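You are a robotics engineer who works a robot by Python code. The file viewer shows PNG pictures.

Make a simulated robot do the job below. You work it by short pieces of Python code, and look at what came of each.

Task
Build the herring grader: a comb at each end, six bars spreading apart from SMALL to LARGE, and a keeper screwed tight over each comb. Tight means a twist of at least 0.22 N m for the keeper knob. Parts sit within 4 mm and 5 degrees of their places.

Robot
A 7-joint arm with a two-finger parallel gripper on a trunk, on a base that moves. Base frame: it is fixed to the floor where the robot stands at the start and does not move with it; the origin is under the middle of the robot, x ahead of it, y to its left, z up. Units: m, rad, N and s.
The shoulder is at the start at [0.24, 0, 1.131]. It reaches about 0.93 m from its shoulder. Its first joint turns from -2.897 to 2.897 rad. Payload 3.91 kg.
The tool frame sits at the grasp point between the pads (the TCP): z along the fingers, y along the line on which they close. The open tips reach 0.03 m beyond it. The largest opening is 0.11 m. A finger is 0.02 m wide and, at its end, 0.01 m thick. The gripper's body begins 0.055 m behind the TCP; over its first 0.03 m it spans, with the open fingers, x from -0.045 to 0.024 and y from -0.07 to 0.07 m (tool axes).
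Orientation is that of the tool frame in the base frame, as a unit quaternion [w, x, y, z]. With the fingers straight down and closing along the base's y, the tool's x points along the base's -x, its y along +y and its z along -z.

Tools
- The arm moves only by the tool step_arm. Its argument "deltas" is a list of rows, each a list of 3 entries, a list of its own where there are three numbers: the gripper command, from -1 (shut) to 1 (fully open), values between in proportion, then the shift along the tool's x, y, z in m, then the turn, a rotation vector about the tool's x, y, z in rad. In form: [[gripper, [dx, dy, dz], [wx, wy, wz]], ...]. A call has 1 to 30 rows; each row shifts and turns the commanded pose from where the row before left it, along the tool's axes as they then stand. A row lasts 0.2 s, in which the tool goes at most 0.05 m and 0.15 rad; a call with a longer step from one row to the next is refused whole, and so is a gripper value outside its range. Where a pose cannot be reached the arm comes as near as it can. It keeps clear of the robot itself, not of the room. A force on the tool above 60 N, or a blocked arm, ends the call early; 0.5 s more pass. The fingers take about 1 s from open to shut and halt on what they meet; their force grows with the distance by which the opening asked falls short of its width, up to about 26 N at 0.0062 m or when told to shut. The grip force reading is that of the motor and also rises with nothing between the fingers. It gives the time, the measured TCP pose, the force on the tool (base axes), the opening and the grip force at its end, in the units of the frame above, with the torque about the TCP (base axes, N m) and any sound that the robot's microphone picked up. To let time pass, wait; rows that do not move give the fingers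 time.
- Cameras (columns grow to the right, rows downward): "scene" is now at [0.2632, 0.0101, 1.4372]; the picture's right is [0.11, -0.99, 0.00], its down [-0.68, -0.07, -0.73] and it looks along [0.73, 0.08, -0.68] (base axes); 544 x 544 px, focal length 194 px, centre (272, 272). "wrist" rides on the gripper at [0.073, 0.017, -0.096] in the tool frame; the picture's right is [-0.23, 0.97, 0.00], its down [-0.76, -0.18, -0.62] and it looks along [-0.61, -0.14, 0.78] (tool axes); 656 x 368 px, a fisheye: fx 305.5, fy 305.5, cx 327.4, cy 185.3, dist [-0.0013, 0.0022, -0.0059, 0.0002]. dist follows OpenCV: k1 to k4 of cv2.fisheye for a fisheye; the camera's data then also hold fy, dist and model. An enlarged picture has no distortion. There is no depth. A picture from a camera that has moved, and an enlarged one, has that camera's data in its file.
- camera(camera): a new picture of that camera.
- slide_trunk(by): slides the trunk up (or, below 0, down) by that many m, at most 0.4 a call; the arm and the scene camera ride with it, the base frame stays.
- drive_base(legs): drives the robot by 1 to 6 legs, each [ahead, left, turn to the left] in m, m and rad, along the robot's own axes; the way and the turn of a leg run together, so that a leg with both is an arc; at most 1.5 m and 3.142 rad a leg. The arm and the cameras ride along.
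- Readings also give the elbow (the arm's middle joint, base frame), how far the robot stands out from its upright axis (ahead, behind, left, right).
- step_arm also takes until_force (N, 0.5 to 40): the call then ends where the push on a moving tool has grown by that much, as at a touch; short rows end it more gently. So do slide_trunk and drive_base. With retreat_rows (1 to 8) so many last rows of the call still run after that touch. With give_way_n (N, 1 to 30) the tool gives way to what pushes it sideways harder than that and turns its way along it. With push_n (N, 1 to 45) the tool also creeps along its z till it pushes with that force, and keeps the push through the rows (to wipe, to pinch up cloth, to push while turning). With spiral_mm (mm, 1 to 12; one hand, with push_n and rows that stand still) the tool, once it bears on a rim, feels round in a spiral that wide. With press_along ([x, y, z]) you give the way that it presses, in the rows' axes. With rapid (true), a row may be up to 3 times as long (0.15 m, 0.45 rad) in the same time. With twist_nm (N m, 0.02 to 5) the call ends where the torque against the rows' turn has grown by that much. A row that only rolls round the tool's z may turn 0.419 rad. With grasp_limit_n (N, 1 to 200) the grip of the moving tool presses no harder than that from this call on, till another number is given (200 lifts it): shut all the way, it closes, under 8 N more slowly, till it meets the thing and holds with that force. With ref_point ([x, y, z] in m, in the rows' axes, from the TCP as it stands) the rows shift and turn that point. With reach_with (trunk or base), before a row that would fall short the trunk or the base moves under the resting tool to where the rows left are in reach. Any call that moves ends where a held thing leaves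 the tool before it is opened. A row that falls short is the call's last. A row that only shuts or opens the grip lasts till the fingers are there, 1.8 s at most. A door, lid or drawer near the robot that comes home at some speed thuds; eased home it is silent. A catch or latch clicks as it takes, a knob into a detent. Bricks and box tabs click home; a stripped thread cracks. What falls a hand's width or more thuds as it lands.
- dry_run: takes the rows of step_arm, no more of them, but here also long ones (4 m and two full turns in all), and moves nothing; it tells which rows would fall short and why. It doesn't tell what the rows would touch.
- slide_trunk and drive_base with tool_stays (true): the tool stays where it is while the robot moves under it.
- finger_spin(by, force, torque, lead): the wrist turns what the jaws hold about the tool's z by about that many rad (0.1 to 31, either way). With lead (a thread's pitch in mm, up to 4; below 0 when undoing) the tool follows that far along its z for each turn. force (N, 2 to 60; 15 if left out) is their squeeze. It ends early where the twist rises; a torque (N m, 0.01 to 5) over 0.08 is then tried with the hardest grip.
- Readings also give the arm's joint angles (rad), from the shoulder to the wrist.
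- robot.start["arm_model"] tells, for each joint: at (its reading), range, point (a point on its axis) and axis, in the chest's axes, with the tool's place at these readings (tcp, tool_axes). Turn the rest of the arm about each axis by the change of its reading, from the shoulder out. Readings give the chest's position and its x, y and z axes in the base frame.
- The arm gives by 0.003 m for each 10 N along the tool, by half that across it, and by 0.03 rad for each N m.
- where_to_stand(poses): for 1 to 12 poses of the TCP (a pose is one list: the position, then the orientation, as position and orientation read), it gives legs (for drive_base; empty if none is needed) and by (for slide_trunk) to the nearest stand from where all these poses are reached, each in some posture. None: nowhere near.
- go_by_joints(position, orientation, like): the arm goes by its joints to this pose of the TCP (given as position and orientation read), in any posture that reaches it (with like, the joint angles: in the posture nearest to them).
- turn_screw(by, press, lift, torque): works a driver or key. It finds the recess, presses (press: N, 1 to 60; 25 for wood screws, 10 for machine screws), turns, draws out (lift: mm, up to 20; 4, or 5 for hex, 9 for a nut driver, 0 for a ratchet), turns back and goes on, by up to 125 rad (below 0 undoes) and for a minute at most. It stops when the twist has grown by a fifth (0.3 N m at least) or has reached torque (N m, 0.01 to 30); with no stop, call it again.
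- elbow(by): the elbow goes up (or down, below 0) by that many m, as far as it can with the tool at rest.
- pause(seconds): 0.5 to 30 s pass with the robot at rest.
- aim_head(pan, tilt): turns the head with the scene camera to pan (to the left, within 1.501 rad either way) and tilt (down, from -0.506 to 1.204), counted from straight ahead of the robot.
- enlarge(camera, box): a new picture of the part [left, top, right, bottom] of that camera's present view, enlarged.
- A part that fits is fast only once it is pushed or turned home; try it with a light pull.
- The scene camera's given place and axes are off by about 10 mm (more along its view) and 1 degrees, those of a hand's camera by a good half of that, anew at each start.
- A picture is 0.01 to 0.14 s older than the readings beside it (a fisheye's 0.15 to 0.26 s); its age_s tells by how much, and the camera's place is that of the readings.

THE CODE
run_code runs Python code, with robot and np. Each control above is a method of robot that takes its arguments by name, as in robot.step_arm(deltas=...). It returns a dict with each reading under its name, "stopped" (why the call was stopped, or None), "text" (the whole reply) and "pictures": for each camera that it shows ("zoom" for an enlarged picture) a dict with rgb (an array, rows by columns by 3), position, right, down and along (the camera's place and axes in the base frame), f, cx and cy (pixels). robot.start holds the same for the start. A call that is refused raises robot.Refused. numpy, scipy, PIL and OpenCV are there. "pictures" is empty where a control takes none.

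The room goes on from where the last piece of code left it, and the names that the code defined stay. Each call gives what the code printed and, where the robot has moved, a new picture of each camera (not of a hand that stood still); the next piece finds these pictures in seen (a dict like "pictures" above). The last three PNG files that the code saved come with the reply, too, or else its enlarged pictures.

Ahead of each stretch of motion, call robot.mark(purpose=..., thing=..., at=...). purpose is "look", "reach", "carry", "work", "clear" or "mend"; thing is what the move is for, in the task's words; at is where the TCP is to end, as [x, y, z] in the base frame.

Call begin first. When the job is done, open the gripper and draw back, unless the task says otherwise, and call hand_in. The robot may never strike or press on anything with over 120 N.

Request:
begin()

```text
The code runs in /workdir/runs/start0.
clock: 0.0
position: [0.5446, -0.2828, 1.1579]
orientation: [0.0, 0.0, 1.0, 0.0]
ft_force: [-0.1, -0.1, -0.5]
ft_torque: [-0.01, 0.04, -0.03]
width: 0.1099
finger_force: 0.1
joint angles: [-0.297, 1.929, 1.19, 1.897, 1.1, 1.791, 1.417]
elbow: [0.5661, 0.0647, 1.2699]
trunk travel left (down, up): [-0.646, 0.037]
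robot x, y, heading: [0.0018, -0.0008, 0.003]
stands out: [0.639, 0.34, 0.34, 0.353]
chest position: [0.1387, -0.0, 1.1301]
chest axes: [[1.0, 0.0, 0.0], [0.0, 1.0, 0.0], [0.0, 0.0, 1.0]]
head pan, tilt: [0.108, 0.754]
at 0 s; pictures: scene, wrist
```

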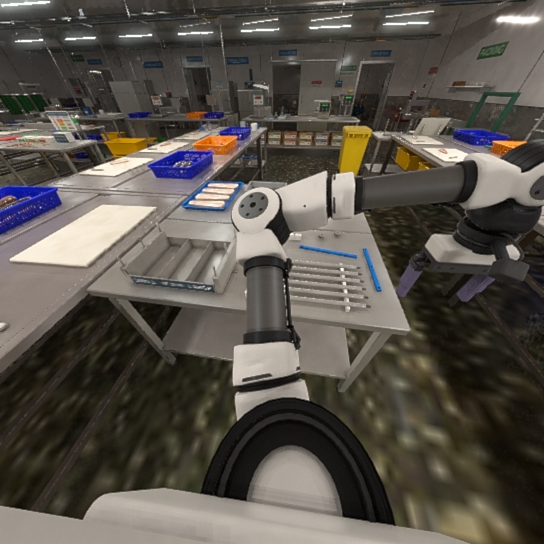

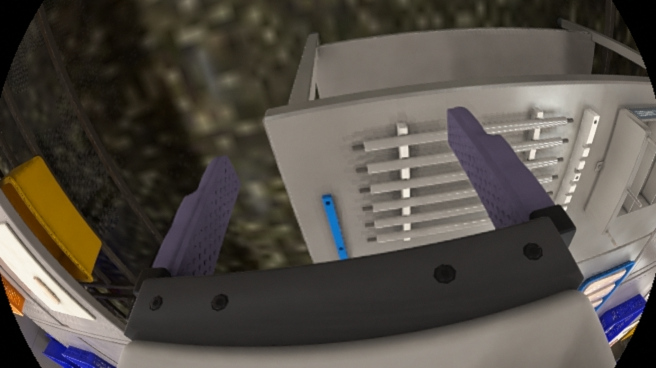

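```python
import numpy as np, json
from PIL import Image
print(robot.start.keys())
for k,v in robot.start.items():
    if k not in('pictures','text'): print(k,v)
for k,p in robot.start['pictures'].items():
    print(k,{a:b for a,b in p.items() if a!='rgb'})
def save(p,name,s=1):
    im=Image.fromarray(p['rgb'])
    if s!=1: im=im.resize((int(im.width*s),int(im.height*s)),Image.LANCZOS)
    im.save(name)
z1=robot.enlarge(camera='scene',box=[110,195,250,335])['pictures']['zoom']
z2=robot.enlarge(camera='scene',box=[270,205,410,345])['pictures']['zoom']
print(z1['rgb'].shape,{a:b for a,b in z1.items() if a!='rgb'})
save(z1,'z1.png');save(z2,'z2.png')
```

```text
dict_keys(['stopped', 'text', 'clock', 'position', 'orientation', 'ft_force', 'ft_torque', 'width', 'finger_force', 'joint angles', 'elbow', 'trunk travel left (down, up)', 'robot x, y, heading', 'stands out', 'chest position', 'chest axes', 'head pan, tilt', 'pictures', 'arm_model'])
stopped None
clock 0.0
position [0.5446, -0.2828, 1.1579]
orientation [0.0, 0.0, 1.0, 0.0]
ft_force [-0.1, -0.1, -0.5]
ft_torque [-0.01, 0.04, -0.03]
width 0.1099
finger_force 0.1
joint angles [-0.297, 1.929, 1.19, 1.897, 1.1, 1.791, 1.417]
elbow [0.5661, 0.0647, 1.2699]
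trunk travel left (down, up) [-0.646, 0.037]
robot x, y, heading [0.0018, -0.0008, 0.003]
stands out [0.639, 0.34, 0.34, 0.353]
chest position [0.1387, -0.0, 1.1301]
chest axes [[1.0, 0.0, 0.0], [0.0, 1.0, 0.0], [0.0, 0.0, 1.0]]
head pan, tilt [0.108, 0.754]
arm_model {'at': [-0.29601, 1.92807, 1.18962, 1.89752, 1.09991, 1.79036, 1.41791], 'range': [[-2.86234, 2.86234], [-1.15192, 2.16421], [-2.56563, 2.56563], [0.03491, 2.56563], [-2.86234, 2.86234], [-2.00713, 2.00713], [-3.00197, 3.00197]], 'point': [[0.1, 0.0, 0.1], [0.1, 0.0, 0.0], [0.1968, 0.0295, 0.0378], [0.4278, 0.0657, 0.1382], [0.4422, -0.0468, 0.1789], [0.4057, -0.2829, 0.2322], [0.4057, -0.2829, 0.1622]], 'axis': [[0.0, 0.0, -1.0], [0.2917, -0.9565, 0.0], [0.8961, 0.2732, 0.3497], [0.419, -0.2611, -0.8696], [-0.149, -0.9645, 0.2179], [0.9883, -0.1526, 0.0002], [0.0002, -0.0001, -1.0]], 'slides': [False, False, False, False, False, False, False], 'tcp': [0.4058, -0.2829, 0.0272], 'tool_axes': [[-1.0, 0.0004, -0.0002], [0.0004, 1.0, -0.0001], [0.0002, -0.0001, -1.0]]}
scene {'position': array([0.2632, 0.0101, 1.4372]), 'right': array([ 0.1077, -0.9942,  0.    ]), 'down': array([-0.6802, -0.0737, -0.7293]), 'along': array([ 0.7251,  0.0786, -0.6841]), 'f': 194.3, 'cx': 272.0, 'cy': 272.0, 'age_s': 0.111}
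wrist {'position': array([ 0.473 , -0.2659,  1.253 ]), 'right': array([ 2.268e-01,  9.740e-01, -6.000e-04]), 'down': array([ 0.7622, -0.1771,  0.6227]), 'along': array([ 0.6063, -0.1416, -0.7825]), 'f': 305.5, 'cx': 327.4, 'cy': 185.3, 'fy': 305.5, 'dist': array([-0.0013,  0.0022, -0.0059,  0.0002]), 'model': 'fisheye', 'age_s': 0.189}
(544, 544, 3) {'position': array([0.2632, 0.0101, 1.4372]), 'right': array([ 0.1077, -0.9942,  0.    ]), 'down': array([-0.6802, -0.0737, -0.7293]), 'along': array([ 0.7251,  0.0786, -0.6841]), 'f': 755.1, 'cx': 629.5, 'cy': 299.2, 'age_s': 0.111}
at 0 s; pictures: z1.png, z2.png
```

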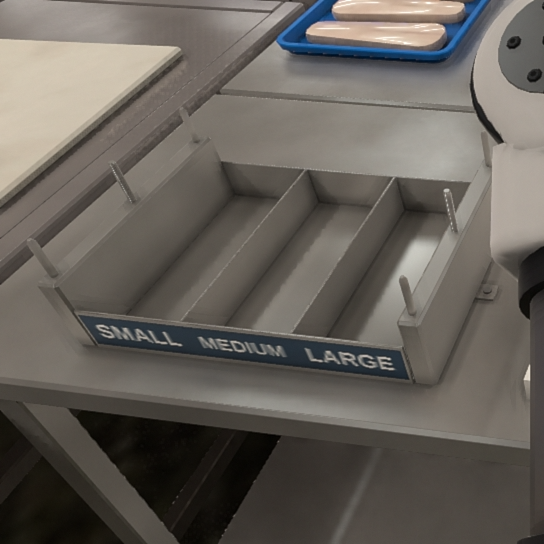

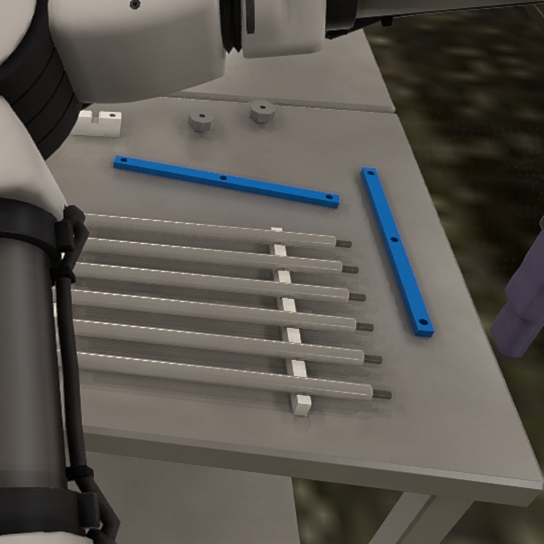

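```python
w=robot.camera(camera='wrist')['pictures']['wrist']
save(w,'w.png',2)
z1=robot.enlarge(camera='wrist',box=[480,60,656,260])['pictures']['zoom']
print(z1['rgb'].shape,{a:b for a,b in z1.items() if a!='rgb'})
save(z1,'z1.png',1.5)
z2=robot.enlarge(camera='wrist',box=[290,70,500,280])['pictures']['zoom']
save(z2,'z2.png',1.5)
```

```text
(656, 656, 3) {'position': array([ 0.473 , -0.2659,  1.253 ]), 'right': array([ 2.268e-01,  9.740e-01, -6.000e-04]), 'down': array([ 0.7622, -0.1771,  0.6227]), 'along': array([ 0.6063, -0.1416, -0.7825]), 'f': 252.8, 'cx': 113.6, 'cy': 542.1, 'age_s': 0.189}
at 0 s; pictures: w.png, z1.png, z2.png
```

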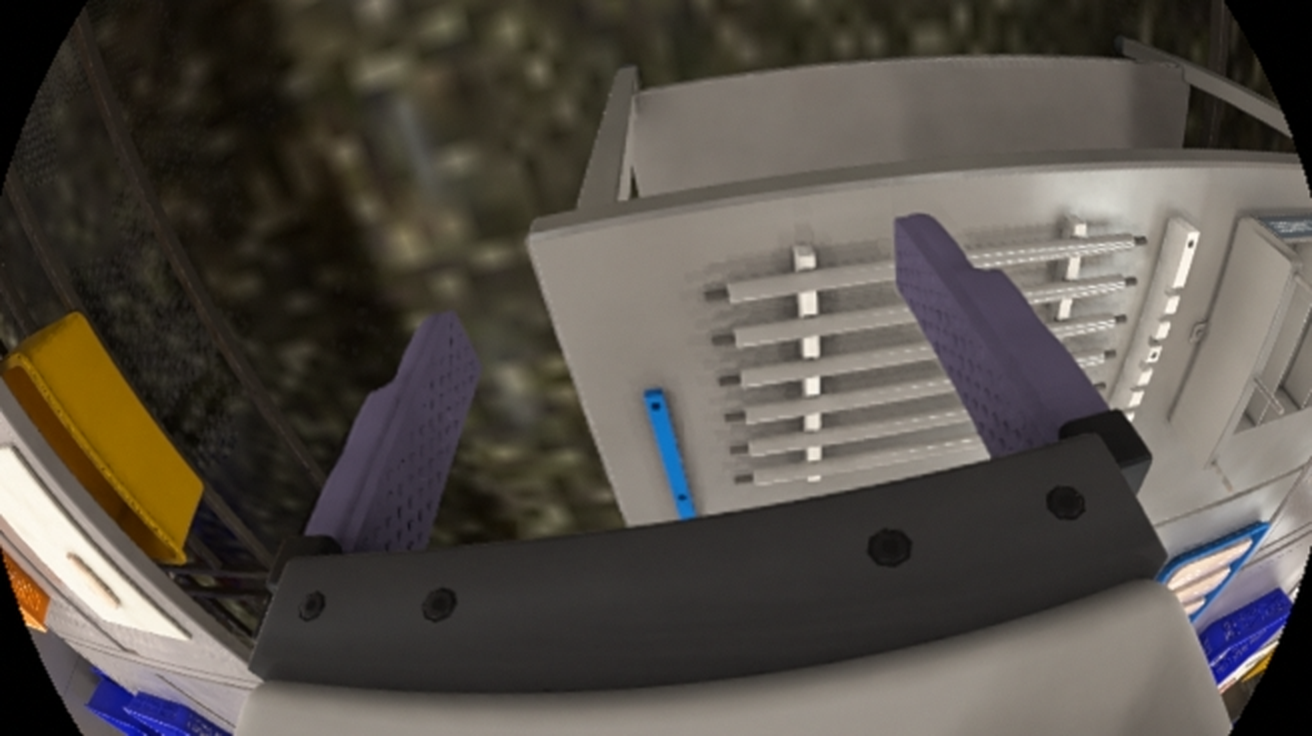

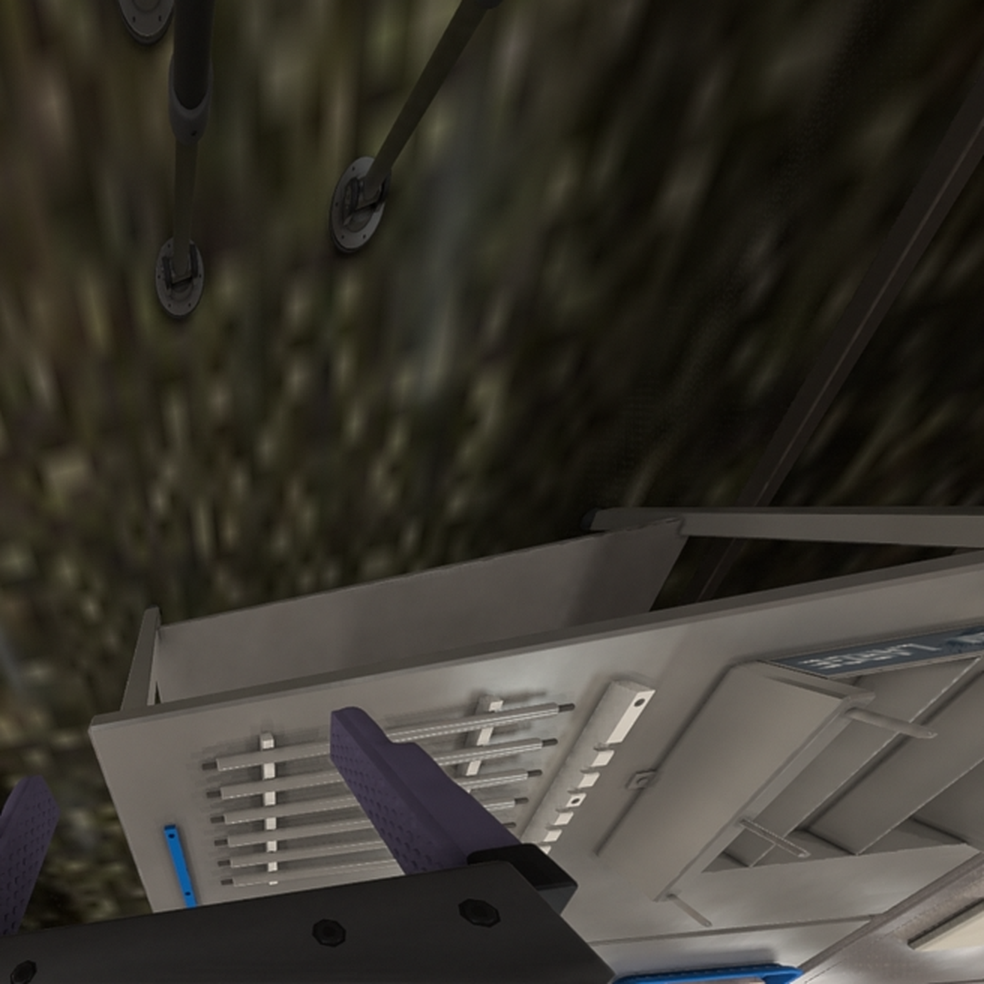

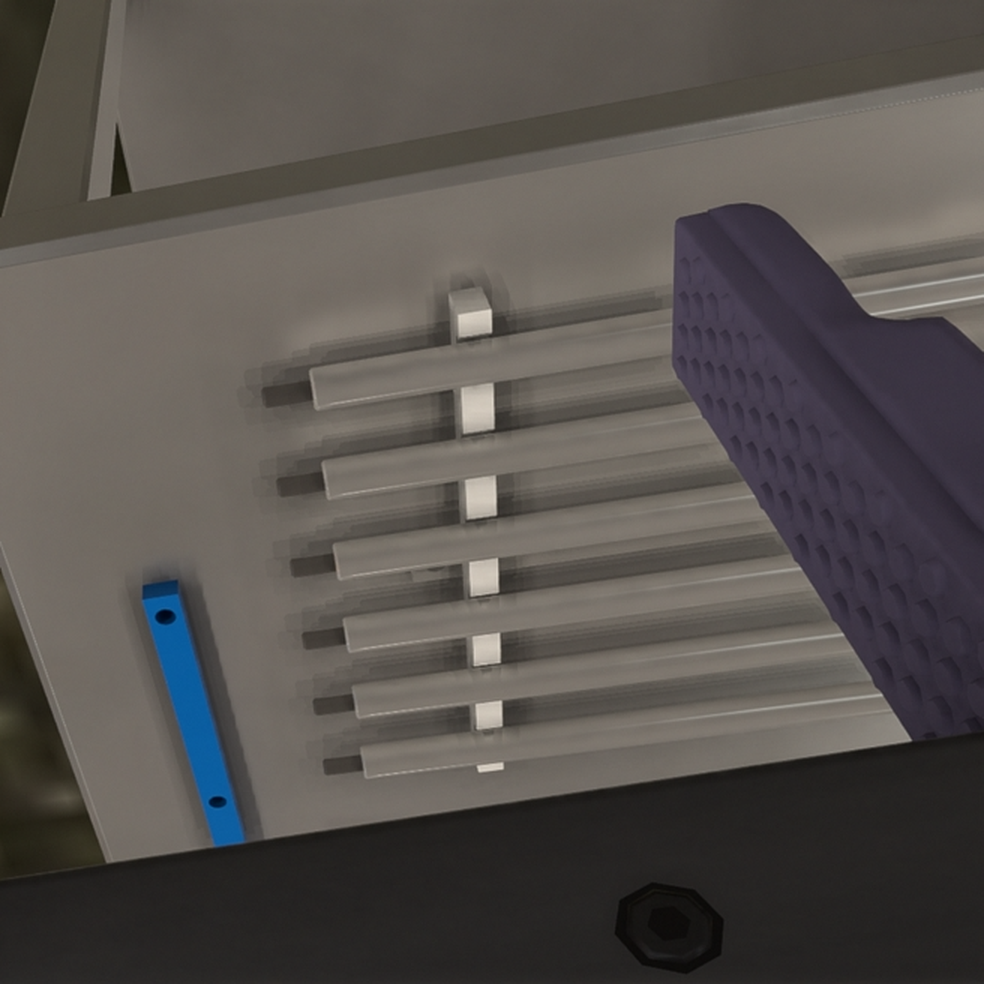

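```python
import cv2
from scipy.spatial.transform import Rotation as Rot
np.set_printoptions(precision=4,suppress=True,linewidth=150)
def ray(p,u,v):
    if p.get('model')=='fisheye':
        K=np.array([[p['f'],0,p['cx']],[0,p['fy'],p['cy']],[0,0,1.]])
        x,y=(u-p['cx'])/p['f'],(v-p['cy'])/p['fy']
        td=np.hypot(x,y); th=td; k=p['dist']
        for _ in range(20): th=td/(1+k[0]*th**2+k[1]*th**4+k[2]*th**6+k[3]*th**8)
        s=np.sin(th)/max(td,1e-9); d=x*s*p['right']+y*s*p['down']+np.cos(th)*p['along']
    else:
        d=(u-p['cx'])/p['f']*p['right']+(v-p['cy'])/p['f']*p['down']+p['along']
    return np.array(p['position']),d/np.linalg.norm(d)
def proj(p,X):
    d=np.asarray(X,float)-p['position']; x,y,z=d@p['right'],d@p['down'],d@p['along']
    if p.get('model')=='fisheye':
        r=np.hypot(x,y); th=np.arctan2(r,z);k=p['dist']; td=th*(1+k[0]*th**2+k[1]*th**4+k[2]*th**6+k[3]*th**8)
        return np.array([p['cx']+p['f']*td*x/r,p['cy']+p['fy']*td*y/r])
    return np.array([p['cx']+p['f']*x/z,p['cy']+p['f']*y/z])
def onz(p,u,v,z):
    o,d=ray(p,u,v); return o+d*(z-o[2])/d[2]
def tri(rs):
    A=np.zeros((3,3));b=np.zeros(3)
    for o,d in rs:
        M=np.eye(3)-np.outer(d,d);A+=M;b+=M@o
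    X=np.linalg.solve(A,b)
    return X,[float(np.linalg.norm(np.cross(X-o,d))) for o,d in rs]
def zoom(cam,box): return robot.enlarge(camera=cam,box=[int(b) for b in box])['pictures']['zoom']
S1=zoom('scene',[110,195,250,335]);S2=zoom('scene',[270,205,410,345]);W1=z1;W2=z2
for n,a,b in [('keeper end hole',(424,322),(165,617)),('keeper mid',(394,239),(218,802)),('bar0 tip',(391,395),(263,397)),('bar5 tip',(352,244),(324,767)),('rack end',(302,404),(473,322))]:
    print(n,tri([ray(S2,*a),ray(W2,b[0]/1.5,b[1]/1.5)]))
for n,a,b in [('pin near L',(403,278),(935,735)),('stud L',(447,190),(808,855)),('pin far L',(485,133),(710,925)),('tab',(486,291),(643,778))]:
    print(n,tri([ray(S1,*a),ray(W1,b[0]/1.5,b[1]/1.5)]))
```

```text
keeper end hole (array([ 0.7944, -0.3386,  0.8906]), [0.00327707268436672, 0.00327707268436676])
keeper mid (array([ 0.9181, -0.3421,  0.8873]), [0.004822005013289251, 0.004822005013289359])
bar0 tip (array([ 0.6968, -0.2814,  0.897 ]), [0.002670180198550602, 0.0026701801985508284])
bar5 tip (array([ 0.8936, -0.2895,  0.897 ]), [0.004691331660775778, 0.004691331660775773])
rack end (array([ 0.691 , -0.2075,  0.8829]), [0.0014032998874232534, 0.001403299887423216])
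pin near L (array([0.7314, 0.2602, 0.997 ]), [0.002773395621934389, 0.002773395621934327])
stud L (array([0.8539, 0.2554, 1.0037]), [0.003951561637688689, 0.003951561637688359])
pin far L (array([0.9731, 0.2482, 0.9975]), [0.003939321208197179, 0.003939321208196804])
tab (array([0.8509, 0.2326, 0.872 ]), [0.005149806229962508, 0.005149806229962228])
at 0 s; pictures: 007_zoom.png, 008_zoom.png
```

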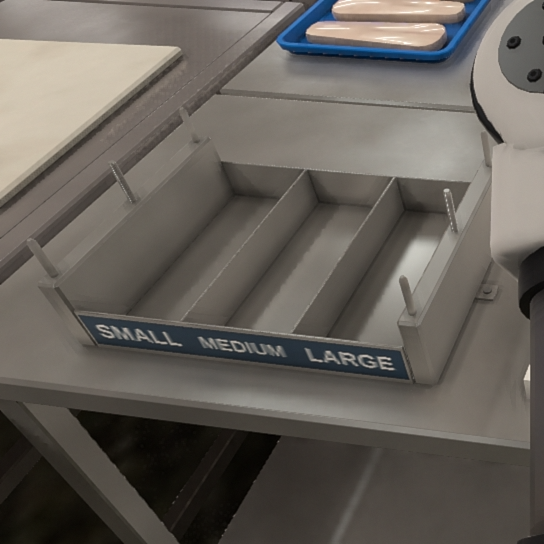

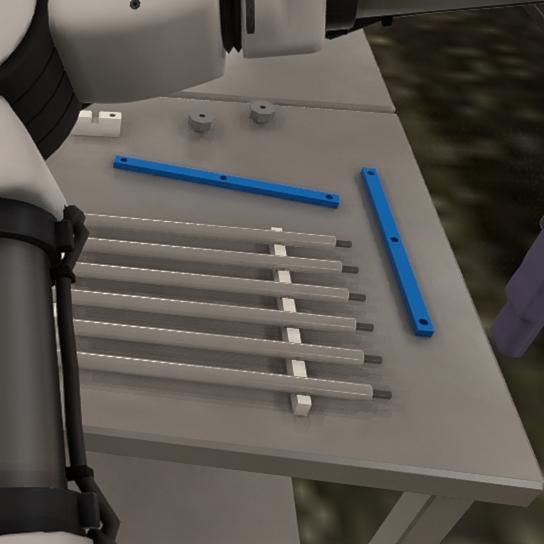

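```python
for n,a,z in [('pin near S',(31,241),.997),('stud S',(113,162),1.004),('pin far S',(182,108),.997),('pin near L base',(411,312),.955),('pin near S base',(52,275),.955)]:
    print(n,onz(S1,*a,z))
for n,a,z in [('knob1',(202,116),.895),('knob2',(263,106),.895),('keepB l',(122,160),.882),('keepB m',(223,177),.882),('keepB r',(331,197),.882),('keepA far',(370,172),.882),('keepA mid',(394,239),.882),('keepA near',(424,322),.882),('comb2 end hole',(113,115),.895),('table near',(300,450),.87),('table corner',(541,487),.87),('table far',(397,112),.87)]:
    print(n,onz(S2,*a,z))
for n,a,z in [('comb1 hole near',(639,702),.895),('comb1 mid',(575,801),.895),('bar0 left tip',(575,706),.89)]:
    print(n,onz(W1,a[0]/1.5,a[1]/1.5,z))
print(onz(S1,5,385,.87),onz(S1,500,440,.87))
q=[0,0,1,0]
for P in ([[0.85,0.6,1.0],[0.85,-0.34,0.9],[1.13,-0.15,0.9],[0.7,-0.1,0.9]],[[0.85,0.6,1.0],[0.85,0.15,0.9]],[[0.85,0.6,1.0],[1.1,0.1,0.9]]):
    r=robot.where_to_stand(poses=[p+q for p in P]); print(r['text'])
```

```text
pin near S [0.7485 0.6216 0.997 ]
stud S [0.8719 0.6164 1.004 ]
pin far S [0.9979 0.6151 0.997 ]
pin near L base [0.7357 0.2628 0.955 ]
pin near S base [0.7482 0.6241 0.955 ]
knob1 [ 1.1419 -0.1522  0.895 ]
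knob2 [ 1.1757 -0.2355  0.895 ]
keepB l [ 1.0496 -0.0485  0.882 ]
keepB m [ 1.0274 -0.1707  0.882 ]
keepB r [ 1.0013 -0.2936  0.882 ]
keepA far [ 1.0571 -0.3512  0.882 ]
keepA mid [ 0.9321 -0.3479  0.882 ]
keepA near [ 0.8073 -0.3448  0.882 ]
comb2 end hole [ 1.1317 -0.0355  0.895 ]
table near [ 0.6529 -0.2022  0.87  ]
table corner [ 0.6381 -0.3954  0.87  ]
table far [ 1.2219 -0.4297  0.87  ]
comb1 hole near [0.7188 0.147  0.895 ]
comb1 mid [0.8403 0.1368 0.895 ]
bar0 left tip [0.7125 0.0928 0.89  ]
[0.6764 0.6701 0.87  ] [0.6642 0.1729 0.87  ]
legs: [[0.3, 0.15, 0.0]]
by: 0.0
legs: [[0.225, 0.225, 0.0]]
by: 0.0
legs: [[0.3, 0.15, 0.0]]
by: 0.0
at 0 s; pictures: scene, wrist
```

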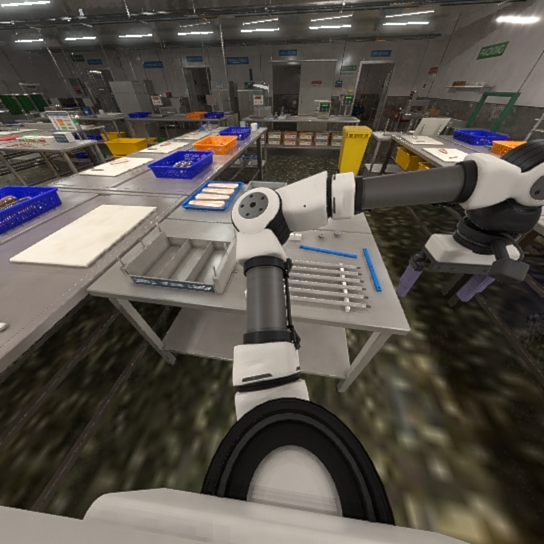

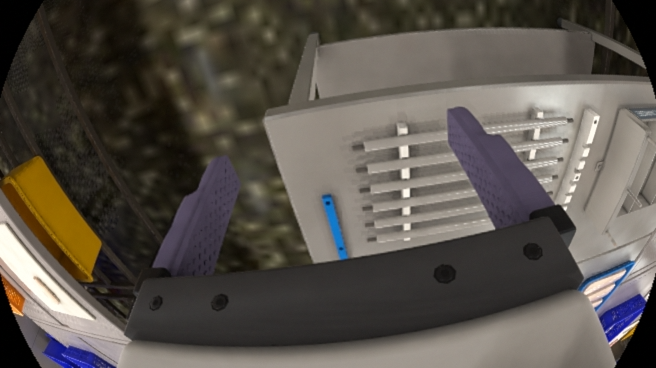

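```python
P0={}
P0['S_small']=zoom('scene',[105,205,195,295]);P0['S_large']=zoom('scene',[175,210,265,300])
P0['S_keep']=zoom('scene',[285,215,375,305]);P0['S_bars']=zoom('scene',[300,240,390,330])
P0['W1']=W1;P0['W2']=W2;P0['S1']=S1;P0['S2']=S2;P0['w']=w
P0['W3']=zoom('wrist',[520,95,630,205])
s=seen['scene']
print('foot R',onz(s,341,391,0),'foot L',onz(s,170,364,0))
save(P0['S_small'],'a.png',1.8);save(P0['S_large'],'b.png',1.8);save(P0['W3'],'c.png',1.5)
```

```text
foot R [ 0.7039 -0.3961  0.    ] foot L [0.7469 0.7998 0.    ]
at 0 s; pictures: a.png, b.png, c.png
```

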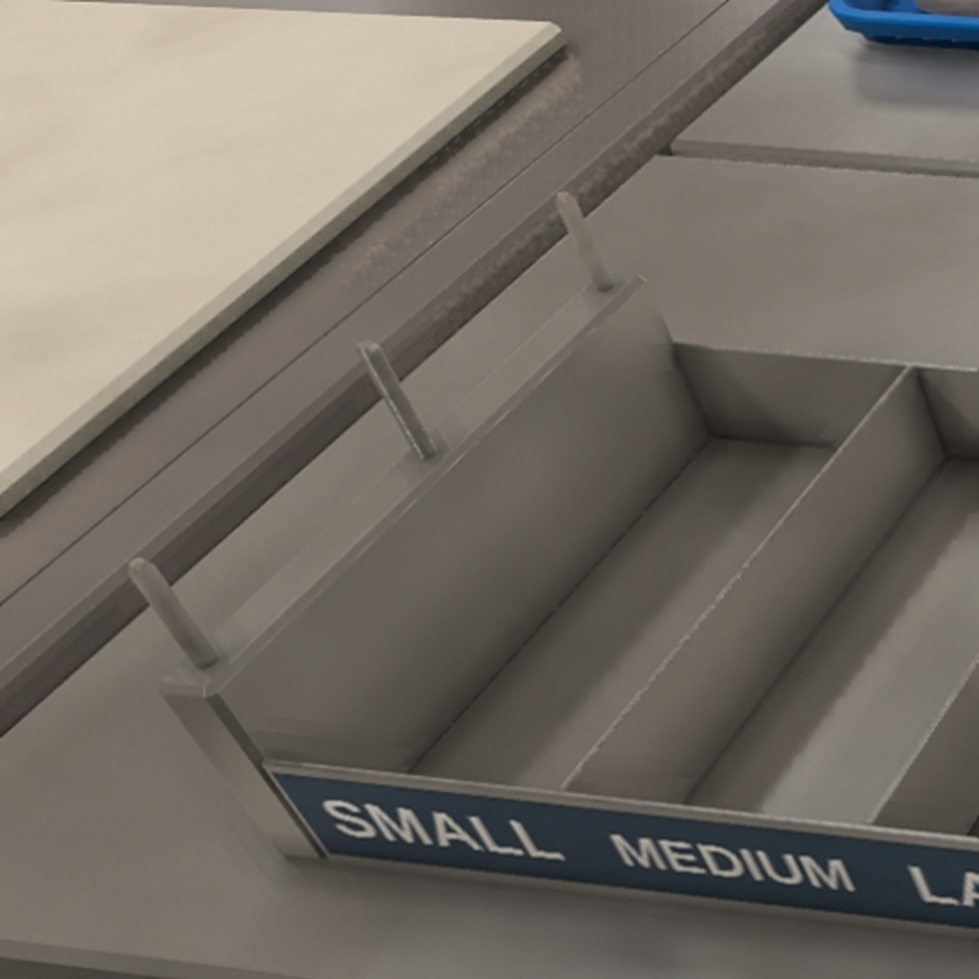

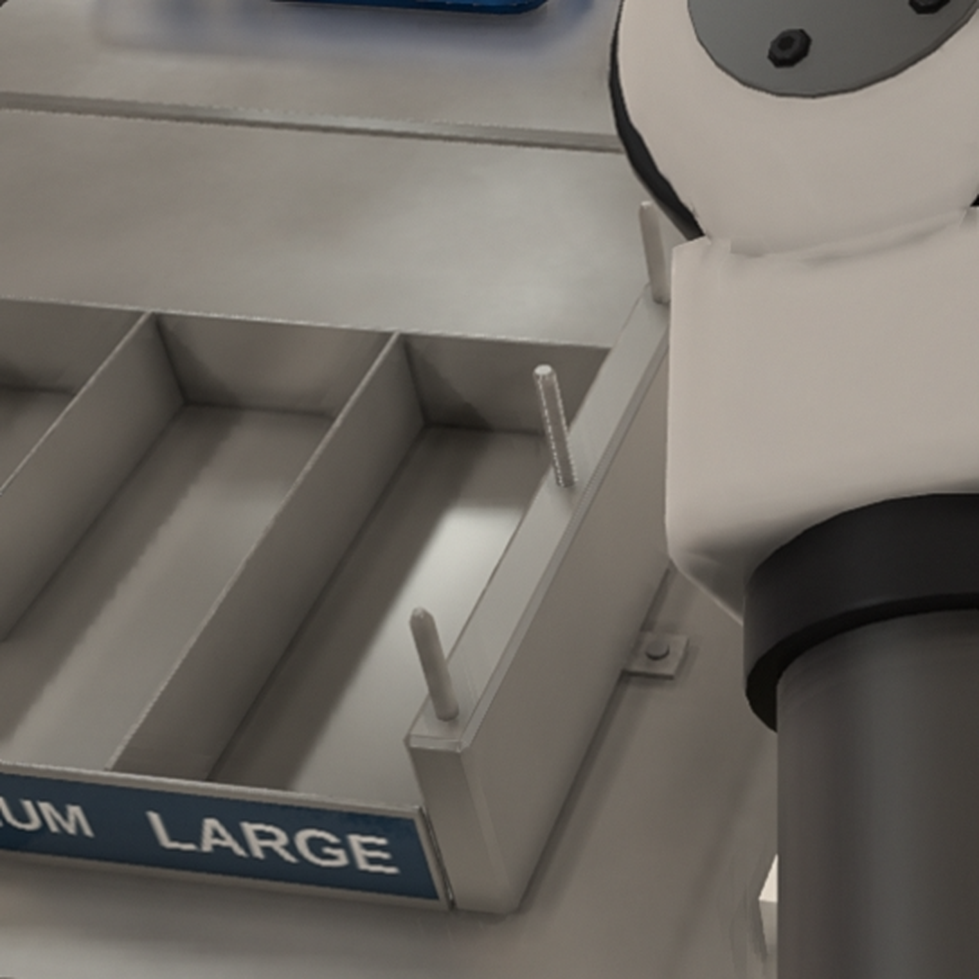

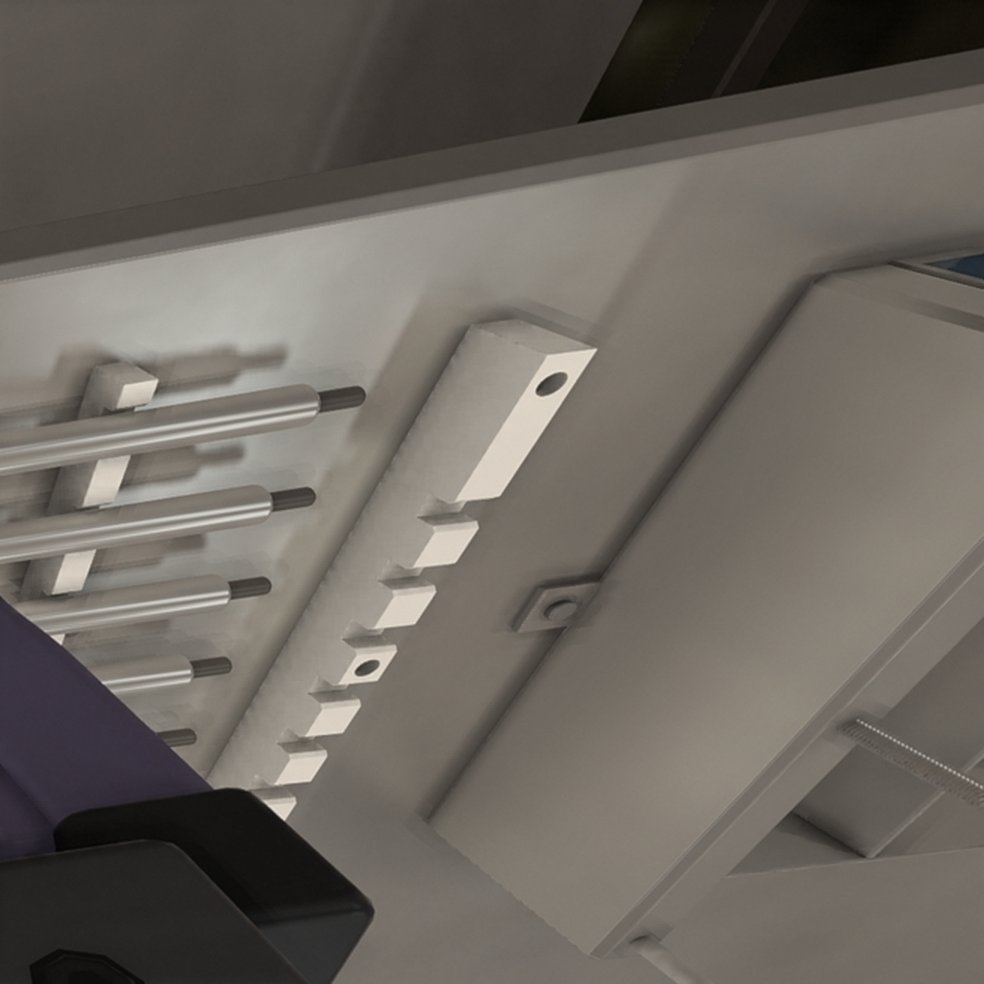

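```python
def show(r):
    print({k:r[k] for k in ('stopped','clock','position','orientation','ft_force','ft_torque','width','finger_force','joint angles','elbow','robot x, y, heading') if k in r})
    extra=[l for l in r['text'].split('\n') if not any(l.startswith(k) for k in ('clock','position','orientation','ft_','width','finger_force','joint angles','elbow','trunk travel','robot x','stands out','chest','head pan'))]
    if extra: print(extra)
robot.mark(purpose='reach',thing='narrow comb',at=[0.815,-0.16,1.158])
r=robot.drive_base(legs=[[0.27,0.12,0]]);show(r);print(r['text'])
last=r
```

```text
{'stopped': None, 'clock': 1.9, 'position': [0.8153, -0.1591, 1.1575], 'orientation': [-0.001, -0.001, 1.0, -0.001], 'ft_force': [0.7, -0.5, -0.1], 'ft_torque': [-0.04, 0.0, 0.0], 'width': 0.1099, 'finger_force': 0.0, 'joint angles': [-0.297, 1.927, 1.19, 1.897, 1.1, 1.791, 1.419], 'elbow': [0.8357, 0.1868, 1.2686], 'robot x, y, heading': [0.2657, 0.1228, 0.001]}
clock: 1.9
position: [0.8153, -0.1591, 1.1575]
orientation: [-0.001, -0.001, 1.0, -0.001]
ft_force: [0.7, -0.5, -0.1]
ft_torque: [-0.04, 0.0, 0.0]
width: 0.1099
finger_force: 0.0
joint angles: [-0.297, 1.927, 1.19, 1.897, 1.1, 1.791, 1.419]
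elbow: [0.8357, 0.1868, 1.2686]
trunk travel left (down, up): [-0.646, 0.037]
robot x, y, heading: [0.2657, 0.1228, 0.001]
stands out: [0.64, 0.34, 0.34, 0.352]
chest position: [0.4084, 0.1232, 1.13]
chest axes: [[1.0, 0.0021, -0.0013], [-0.0021, 1.0, -0.0006], [0.0013, 0.0006, 1.0]]
head pan, tilt: [0.108, 0.754]
at 2 s; pictures: scene, wrist
```

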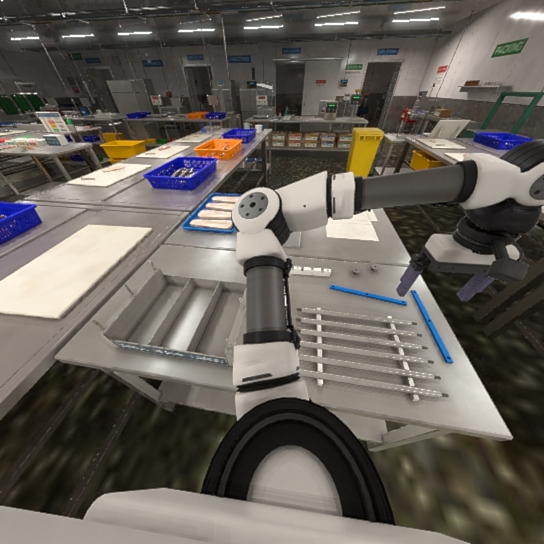

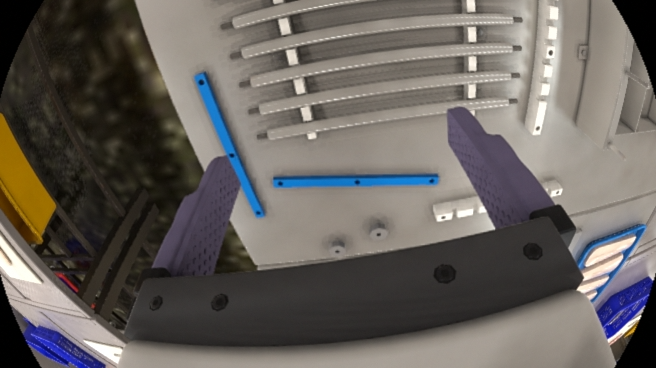

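```python
P1={}
P1['paper']=zoom('scene',[310,185,400,275])
P1['S_comb2']=zoom('scene',[285,235,375,325])
P1['S_knobs']=zoom('scene',[340,240,430,330])
save(P1['paper'],'a.png',1.5);save(P1['S_comb2'],'b.png',1.8);save(P1['S_knobs'],'c.png',1.8)
```

```text
at 2 s; pictures: a.png, b.png, c.png
```

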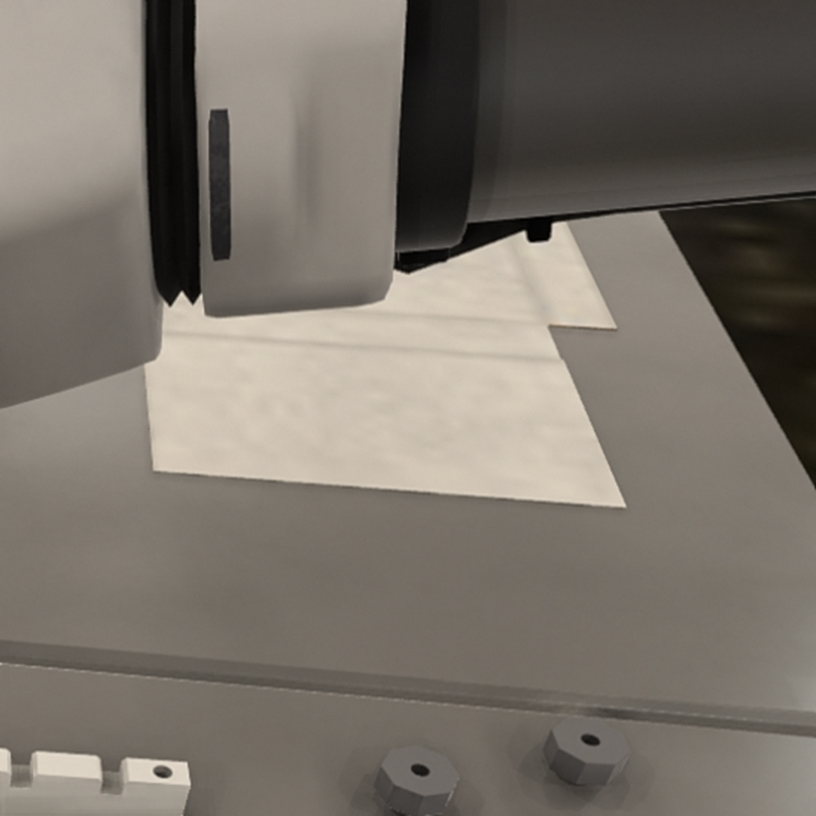

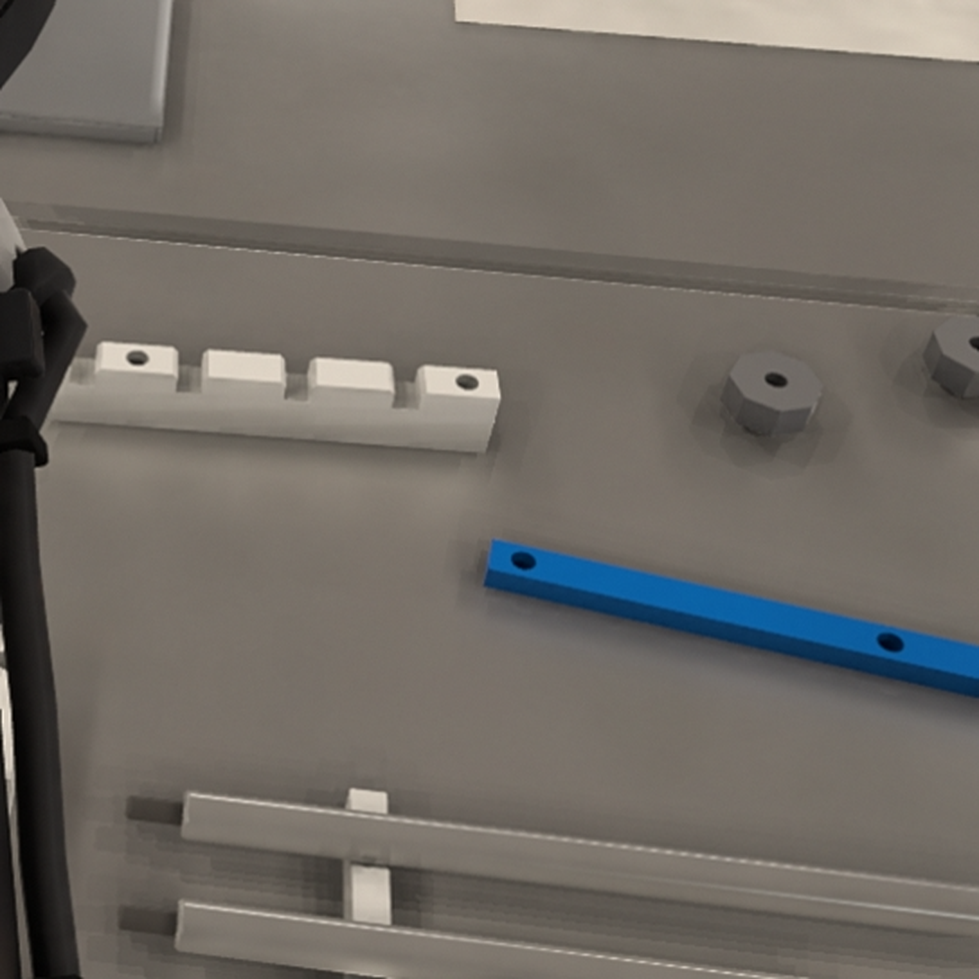

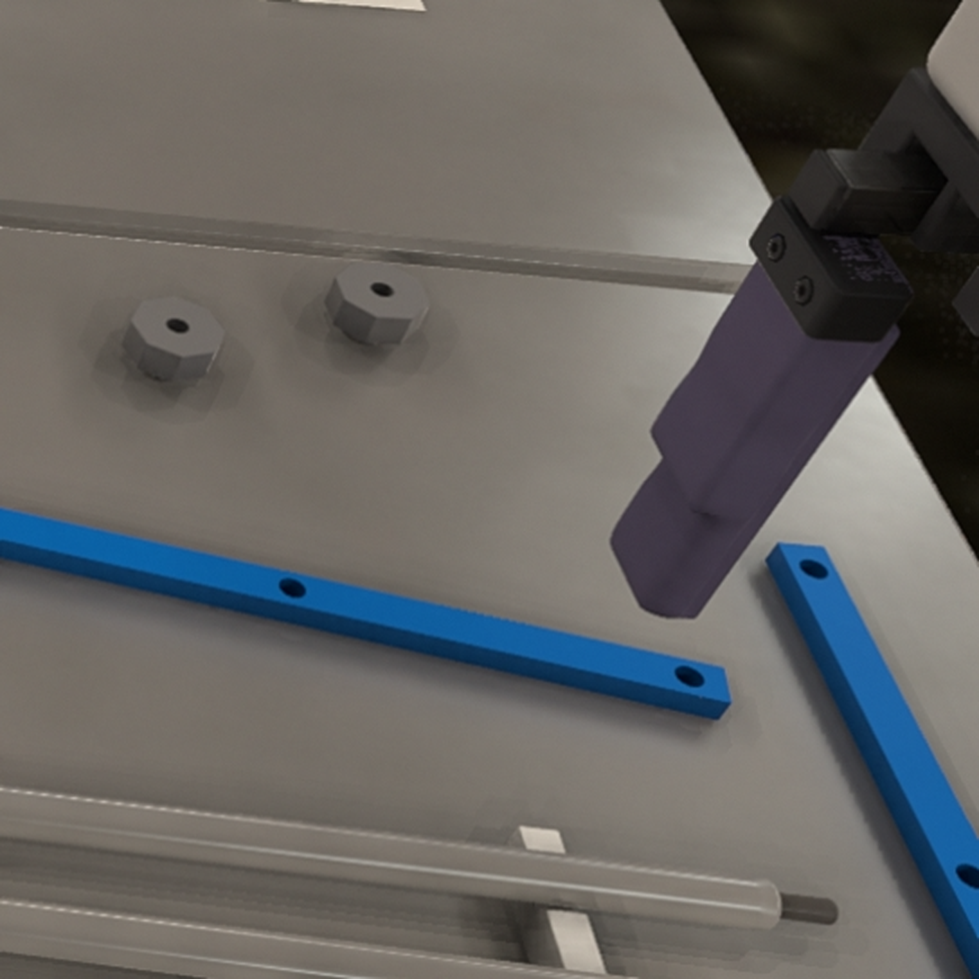

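```python
from PIL import ImageDraw
from scipy import ndimage as ndi
from scipy.optimize import least_squares
F={ # feature guesses
'kA_n':[0.800,-0.341,.885],'kA_m':[0.925,-0.345,.885],'kA_f':[1.05,-0.348,.885],
'kB_l':[1.043,-0.046,.885],'kB_m':[1.02,-0.168,.885],'kB_r':[0.995,-0.29,.885],
'kn1':[1.135,-0.15,.897],'kn2':[1.168,-0.233,.897],
'c2_r':[1.125,-0.033,.90],'c2_m':[1.125,0.092,.90],'c2_l':[1.125,0.217,.90],
'c1_n':[0.716,0.143,.90],'c1_m':[0.838,0.133,.90],'c1_f':[0.962,0.123,.90]}
F={k:np.array(v) for k,v in F.items()}
OBS=[]; VIEWS={}
CAL={'wrist':np.zeros(6),'scene':np.zeros(6)}
def Rcam(p):
    M=np.array([p['right'],p['down'],p['along']]).T
    u,_,vt=np.linalg.svd(M);return u@vt
def cor(p,cam):
    q=dict(p);R=Rcam(p);c=CAL[cam]
    q['position']=np.array(p['position'])+R@c[3:]
    R2=R@Rot.from_rotvec(c[:3]).as_matrix()
    q['right'],q['down'],q['along']=R2.T
    return q
def dircam(p,u,v):
    q=dict(p);q['right'],q['down'],q['along']=np.eye(3);return ray(q,u,v)[1]
def addobs(view,cam,p,name,u,v,sig=0.0004):
    global OBS
    VIEWS.setdefault((view,cam),(np.array(p['position']),Rcam(p)))
    OBS=[o for o in OBS if not(o[0]==view and o[1]==cam and o[2]==name)]
    OBS.append((view,cam,name,dircam(p,u,v),sig))
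def tile(cam,full,X,half=40):
    u,v=proj(cor(full,cam),X);H,Wd=full['rgb'].shape[:2]
    if not(2<u<Wd-2 and 2<v<H-2): return None
    l=np.clip(u-half,0,Wd-2*half);t=np.clip(v-half,0,H-2*half)
    return zoom(cam,[l,t,l+2*half,t+2*half])
def findhole(p,cam,X,rad=0.004,search=0.02):
    q=cor(p,cam);c=proj(q,X);dist=(X-q['position'])@q['along']
    pr=p['f']*rad/dist; R=int(p['f']*search/dist)
    g=p['rgb'].astype(float).max(2)
    x0,y0=max(int(c[0])-R,0),max(int(c[1])-R,0)
    sub=g[y0:int(c[1])+R,x0:int(c[0])+R]
    if sub.size<100: return None
    k=int(pr*3.2)|1
    bg=cv2.morphologyEx(ndi.gaussian_filter(sub,1),cv2.MORPH_CLOSE,cv2.getStructuringElement(cv2.MORPH_ELLIPSE,(k,k)))
    dd=(bg-ndi.gaussian_filter(sub,0.7))/bg
    sm=ndi.gaussian_filter(dd,pr*0.5)
    yy,xx=np.mgrid[:sub.shape[0],:sub.shape[1]]
    sm=sm*np.exp(-((xx+x0-c[0])**2+(yy+y0-c[1])**2)/(2*R*R))
    iy,ix=np.unravel_index(sm.argmax(),sm.shape)
    lab,n=ndi.label(dd>0.42*dd[iy,ix]);m=ndi.binary_fill_holes(lab==lab[iy,ix])
    cs,_=cv2.findContours(m.astype(np.uint8),cv2.RETR_EXTERNAL,cv2.CHAIN_APPROX_NONE)
    cs=max(cs,key=len)
    if len(cs)<6: return None
    e=cv2.fitEllipse(cs)
    return (e[0][0]+x0+0.5,e[0][1]+y0+0.5),e[1],e[2],pr
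def montage(items,name,cols=5,S=200):
    rows=(len(items)+cols-1)//cols
    M=Image.new('RGB',(cols*S,rows*S))
    for i,(lab,p,h) in enumerate(items):
        (u,v),ax,ang,pr=h;R=pr*3.5;s=S/(2*R)
        A=np.array([[s,0,(R-u+0.5)*s-0.5],[0,s,(R-v+0.5)*s-0.5]])
        im=cv2.warpAffine(p['rgb'],A,(S,S),flags=cv2.INTER_CUBIC)
        cv2.ellipse(im,((S/2-.5,S/2-.5),((ax[0]+1)*s,(ax[1]+1)*s),ang),(255,0,0),1)
        im=Image.fromarray(im);ImageDraw.Draw(im).text((3,3),lab,fill=(255,255,0));M.paste(im,((i%cols)*S,(i//cols)*S))
    M.save(name)
PEND={}
def holes(view,cam,names,pics=None,search=0.02,half=40):
    out=[]
    full=robot.camera(camera=cam)['pictures'][cam] if pics is None else None
    for n in names:
        p=tile(cam,full,F[n],half) if pics is None else pics[n]
        if p is None: continue
        h=findhole(p,cam,F[n],0.003 if n.startswith('kn') else 0.004,search)
        if h is None: continue
        lab=f'{view}{cam[0]} {n}';PEND[lab]=(view,cam,p,n,*h[0]);out.append((lab,p,h))
    return out
it=holes(1,'wrist',['kA_n','kA_m','kA_f','kB_l','kB_m','kB_r','kn1','kn2','c2_r','c2_l','c1_m','c1_f'])
it+=holes(1,'scene',['kA_n','kA_m','kA_f','kB_l','kB_m','kB_r','kn1','kn2','c2_r','c2_m'])
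it+=holes(0,'scene',['kA_n','kA_m','kA_f','kB_l','kB_m','kB_r','kn1','kn2','c2_r'],pics={**{n:P0['S_keep'] for n in['kB_l','kB_m','kB_r','kn1','kn2','c2_r']},**{n:P0['S_bars'] for n in['kA_n','kA_m','kA_f']}})
it+=holes(0,'wrist',['kA_n','kA_m','c1_n','c1_m'],pics={'kA_n':W2,'kA_m':W2,'c1_n':P0['W3'],'c1_m':P0['W3']})
montage(it,'m.png',7,160)
```

```text
at 2 s; pictures: m.png
```

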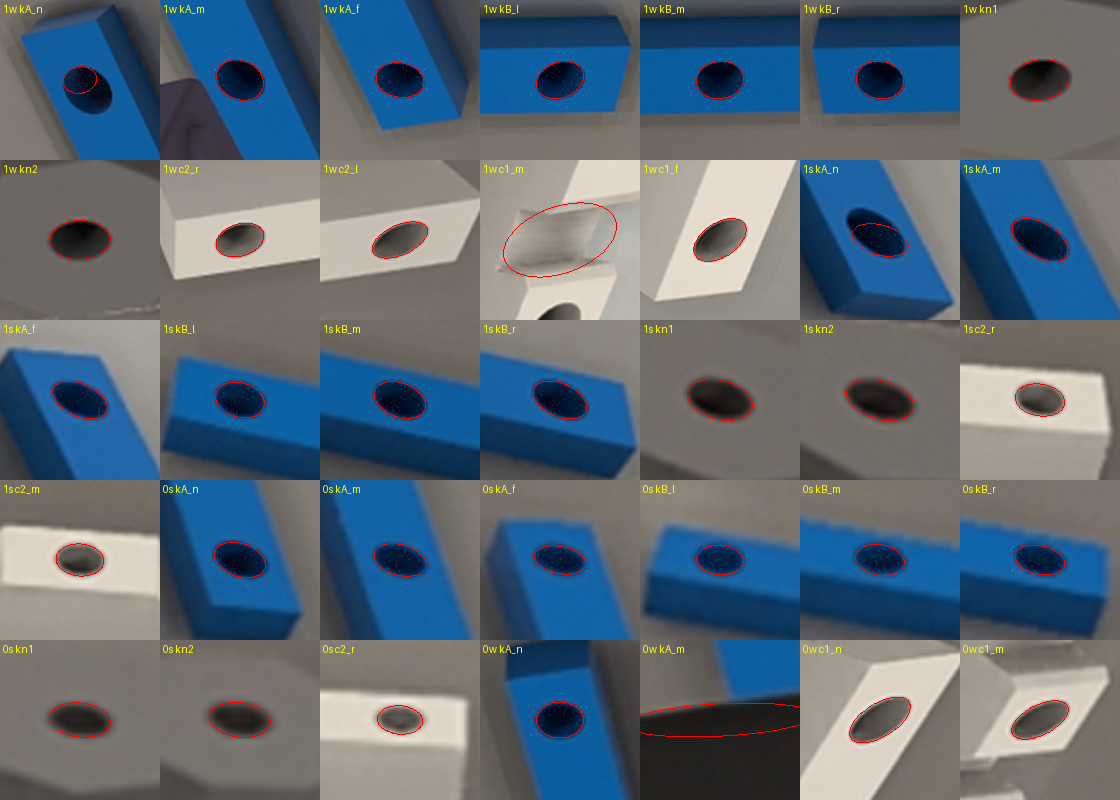

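```python
def accept(bad=()):
    for lab,a in list(PEND.items()):
        if lab not in bad: addobs(*a)
    PEND.clear()
accept(['1w kA_n','1w c1_m','1s kA_n','0w kA_m'])
EXTRA=[]  # functions (pts,cal)->residuals
VC={}
def BA(verbose=True,psig=0.0004,rsig=0.0007):
    names=sorted({o[2] for o in OBS});vs=sorted({o[0] for o in OBS},key=str)
    x0=np.concatenate([CAL['wrist'],CAL['scene']]+[F[n] for n in names]+[np.zeros(6)]*len(VIEWS))
    vk=list(VIEWS);ni={n:i for i,n in enumerate(names)};vi={k:i for i,k in enumerate(vk)};N=len(names)
    oi=np.array([ni[o[2]] for o in OBS]);ov=np.array([vi[(o[0],o[1])] for o in OBS]);D=np.array([o[3] for o in OBS]);sg=np.array([o[4] for o in OBS])
    Pv=np.array([VIEWS[k][0] for k in vk]);Rv=np.array([VIEWS[k][1] for k in vk]);isw=np.array([k[1]=='wrist' for k in vk])
    e1=np.cross(D,[0,1,0]);e1/=np.linalg.norm(e1,axis=1)[:,None];e2=np.cross(D,e1)
    G=np.array([F[n] for n in names])
    def parts(x):
        pts=x[12:12+3*N].reshape(-1,3);vc=x[12+3*N:].reshape(-1,6)
        c=np.where(isw[:,None],x[None,:6],x[None,6:12])
        P=Pv+np.einsum('vij,vj->vi',Rv,c[:,3:]+vc[:,3:]);R=Rv@Rot.from_rotvec(c[:,:3]+vc[:,:3]).as_matrix()
        d=np.einsum('oji,oj->oi',R[ov],pts[oi]-P[ov]);L=np.linalg.norm(d,axis=1);d=d/L[:,None]
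        return pts,vc,np.stack([(d*e1).sum(1),(d*e2).sum(1)],1),L
    def res(x):
        pts,vc,e,L=parts(x)
        r=[(e/sg[:,None]).ravel(),x[:3]/0.008,x[3:6]/0.005,x[6:9]/0.015,x[9:12]/0.01,(vc[:,:3]/rsig).ravel(),(vc[:,3:]/psig).ravel(),((pts-G)/0.05).ravel()]
        pd={n:pts[i] for n,i in ni.items()}
        for f in EXTRA: r.append(np.atleast_1d(f(pd,x[:6])))
        return np.concatenate(r)
    s=least_squares(res,x0,x_scale=0.001,loss='soft_l1',f_scale=2.5)
    x=s.x;pts,vc,e,L=parts(x)
    CAL['wrist']=x[:6].copy();CAL['scene']=x[6:12].copy()
    sd=np.sqrt(np.diag(np.linalg.inv(s.jac.T@s.jac)))
    for n,i in ni.items(): F[n]=pts[i].copy()
    for k,i in vi.items(): VC[k]=vc[i].copy()
    print('wrist',CAL['wrist'],'+-',sd[:6]);print('scene',CAL['scene'],'+-',sd[6:12])
    em=np.linalg.norm(e,axis=1)*L*1000
    print('rms mm',np.sqrt((em**2).mean()),'worst',[(OBS[i][0],OBS[i][1][0],OBS[i][2],round(em[i],2)) for i in np.argsort(-em)[:5]])
    if verbose:
        for n,i in ni.items():
            if verbose is True or any(n.startswith(v) for v in verbose): print(n,pts[i],sd[12+3*i:15+3*i]*1000,int((oi==i).sum()))
        print('view corr max',np.abs(vc).max(0))
def same_z(groups,s=0.0002):
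    return lambda pd,c:[(pd[a][2]-pd[b][2])/s for g in groups for a,b in zip(g,g[1:]) if a in pd and b in pd]
def middle(pre,sfx):
    def f(pd,c):
        k=[pre+s for s in sfx]
        if all(a in pd for a in k): return ((pd[k[0]]+pd[k[2]])/2-pd[k[1]])[:2]/0.0002
        return []
    return f
EXTRA[:]=[same_z([['kA_n','kA_m','kA_f','kB_l','kB_m','kB_r'],['kn1','kn2'],['c1_n','c1_m','c1_f','c2_r','c2_m','c2_l']]),middle('kA_','nmf'),middle('kB_','lmr'),middle('c1_','nmf'),middle('c2_','lmr')]
BA()
for a,b in [('kA_n','kA_f'),('kB_l','kB_r'),('c1_n','c1_f'),('c2_l','c2_r')]: print(a,np.linalg.norm(F[a]-F[b]))
```

```text
wrist [-0.0023 -0.0075  0.0101 -0.0029 -0.0003 -0.0031] +- [0.0034 0.0026 0.0026 0.0045 0.0043 0.0045]
scene [-0.0024 -0.0029  0.0097 -0.0091 -0.0002 -0.0108] +- [0.0029 0.0026 0.0028 0.0048 0.0047 0.0047]
rms mm 0.11537136136141526 worst [(0, 's', 'kA_n', np.float64(0.33)), (0, 's', 'kn1', np.float64(0.22)), (0, 'w', 'c1_m', np.float64(0.19)), (1, 's', 'kB_m', np.float64(0.17)), (0, 's', 'kA_m', np.float64(0.14))]
c1_f [0.9999 0.1446 0.8737] [4.64   4.7694 4.7147] 1
c1_m [0.8703 0.1575 0.8737] [4.5958 4.8548 4.7179] 1
c1_n [0.7408 0.1703 0.8737] [4.5745 5.0186 4.7183] 1
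c2_l [1.163  0.2311 0.8737] [4.9288 4.9277 4.7163] 1
c2_m [1.161  0.1014 0.8737] [4.8393 4.7691 4.7139] 1
c2_r [ 1.159  -0.0284  0.8737] [4.8146 4.6949 4.7127] 3
kA_f [ 1.0836 -0.362   0.8535] [4.8121 4.7569 4.6645] 3
kA_m [ 0.9537 -0.3577  0.8535] [4.6648 4.6704 4.6604] 3
kA_n [ 0.8237 -0.3535  0.8535] [4.5801 4.609  4.6627] 2
kB_l [ 1.0834 -0.0452  0.8535] [4.6895 4.664  4.6654] 3
kB_m [ 1.0558 -0.1719  0.8535] [4.6686 4.6462 4.6691] 3
kB_r [ 1.0282 -0.2986  0.8535] [4.6965 4.6719 4.6735] 3
kn1 [ 1.1797 -0.1532  0.8667] [4.8706 4.7204 4.8412] 3
kn2 [ 1.21   -0.2401  0.8667] [4.9621 4.7834 4.8437] 3
view corr max [0.0007 0.0004 0.0002 0.0002 0.0005 0.0001]
kA_n 0.2600639195799989
kB_l 0.25937501271624014
c1_n 0.2602824717914945
c2_l 0.25950943346485156
at 2 s; pictures: none, as the robot has not moved
```

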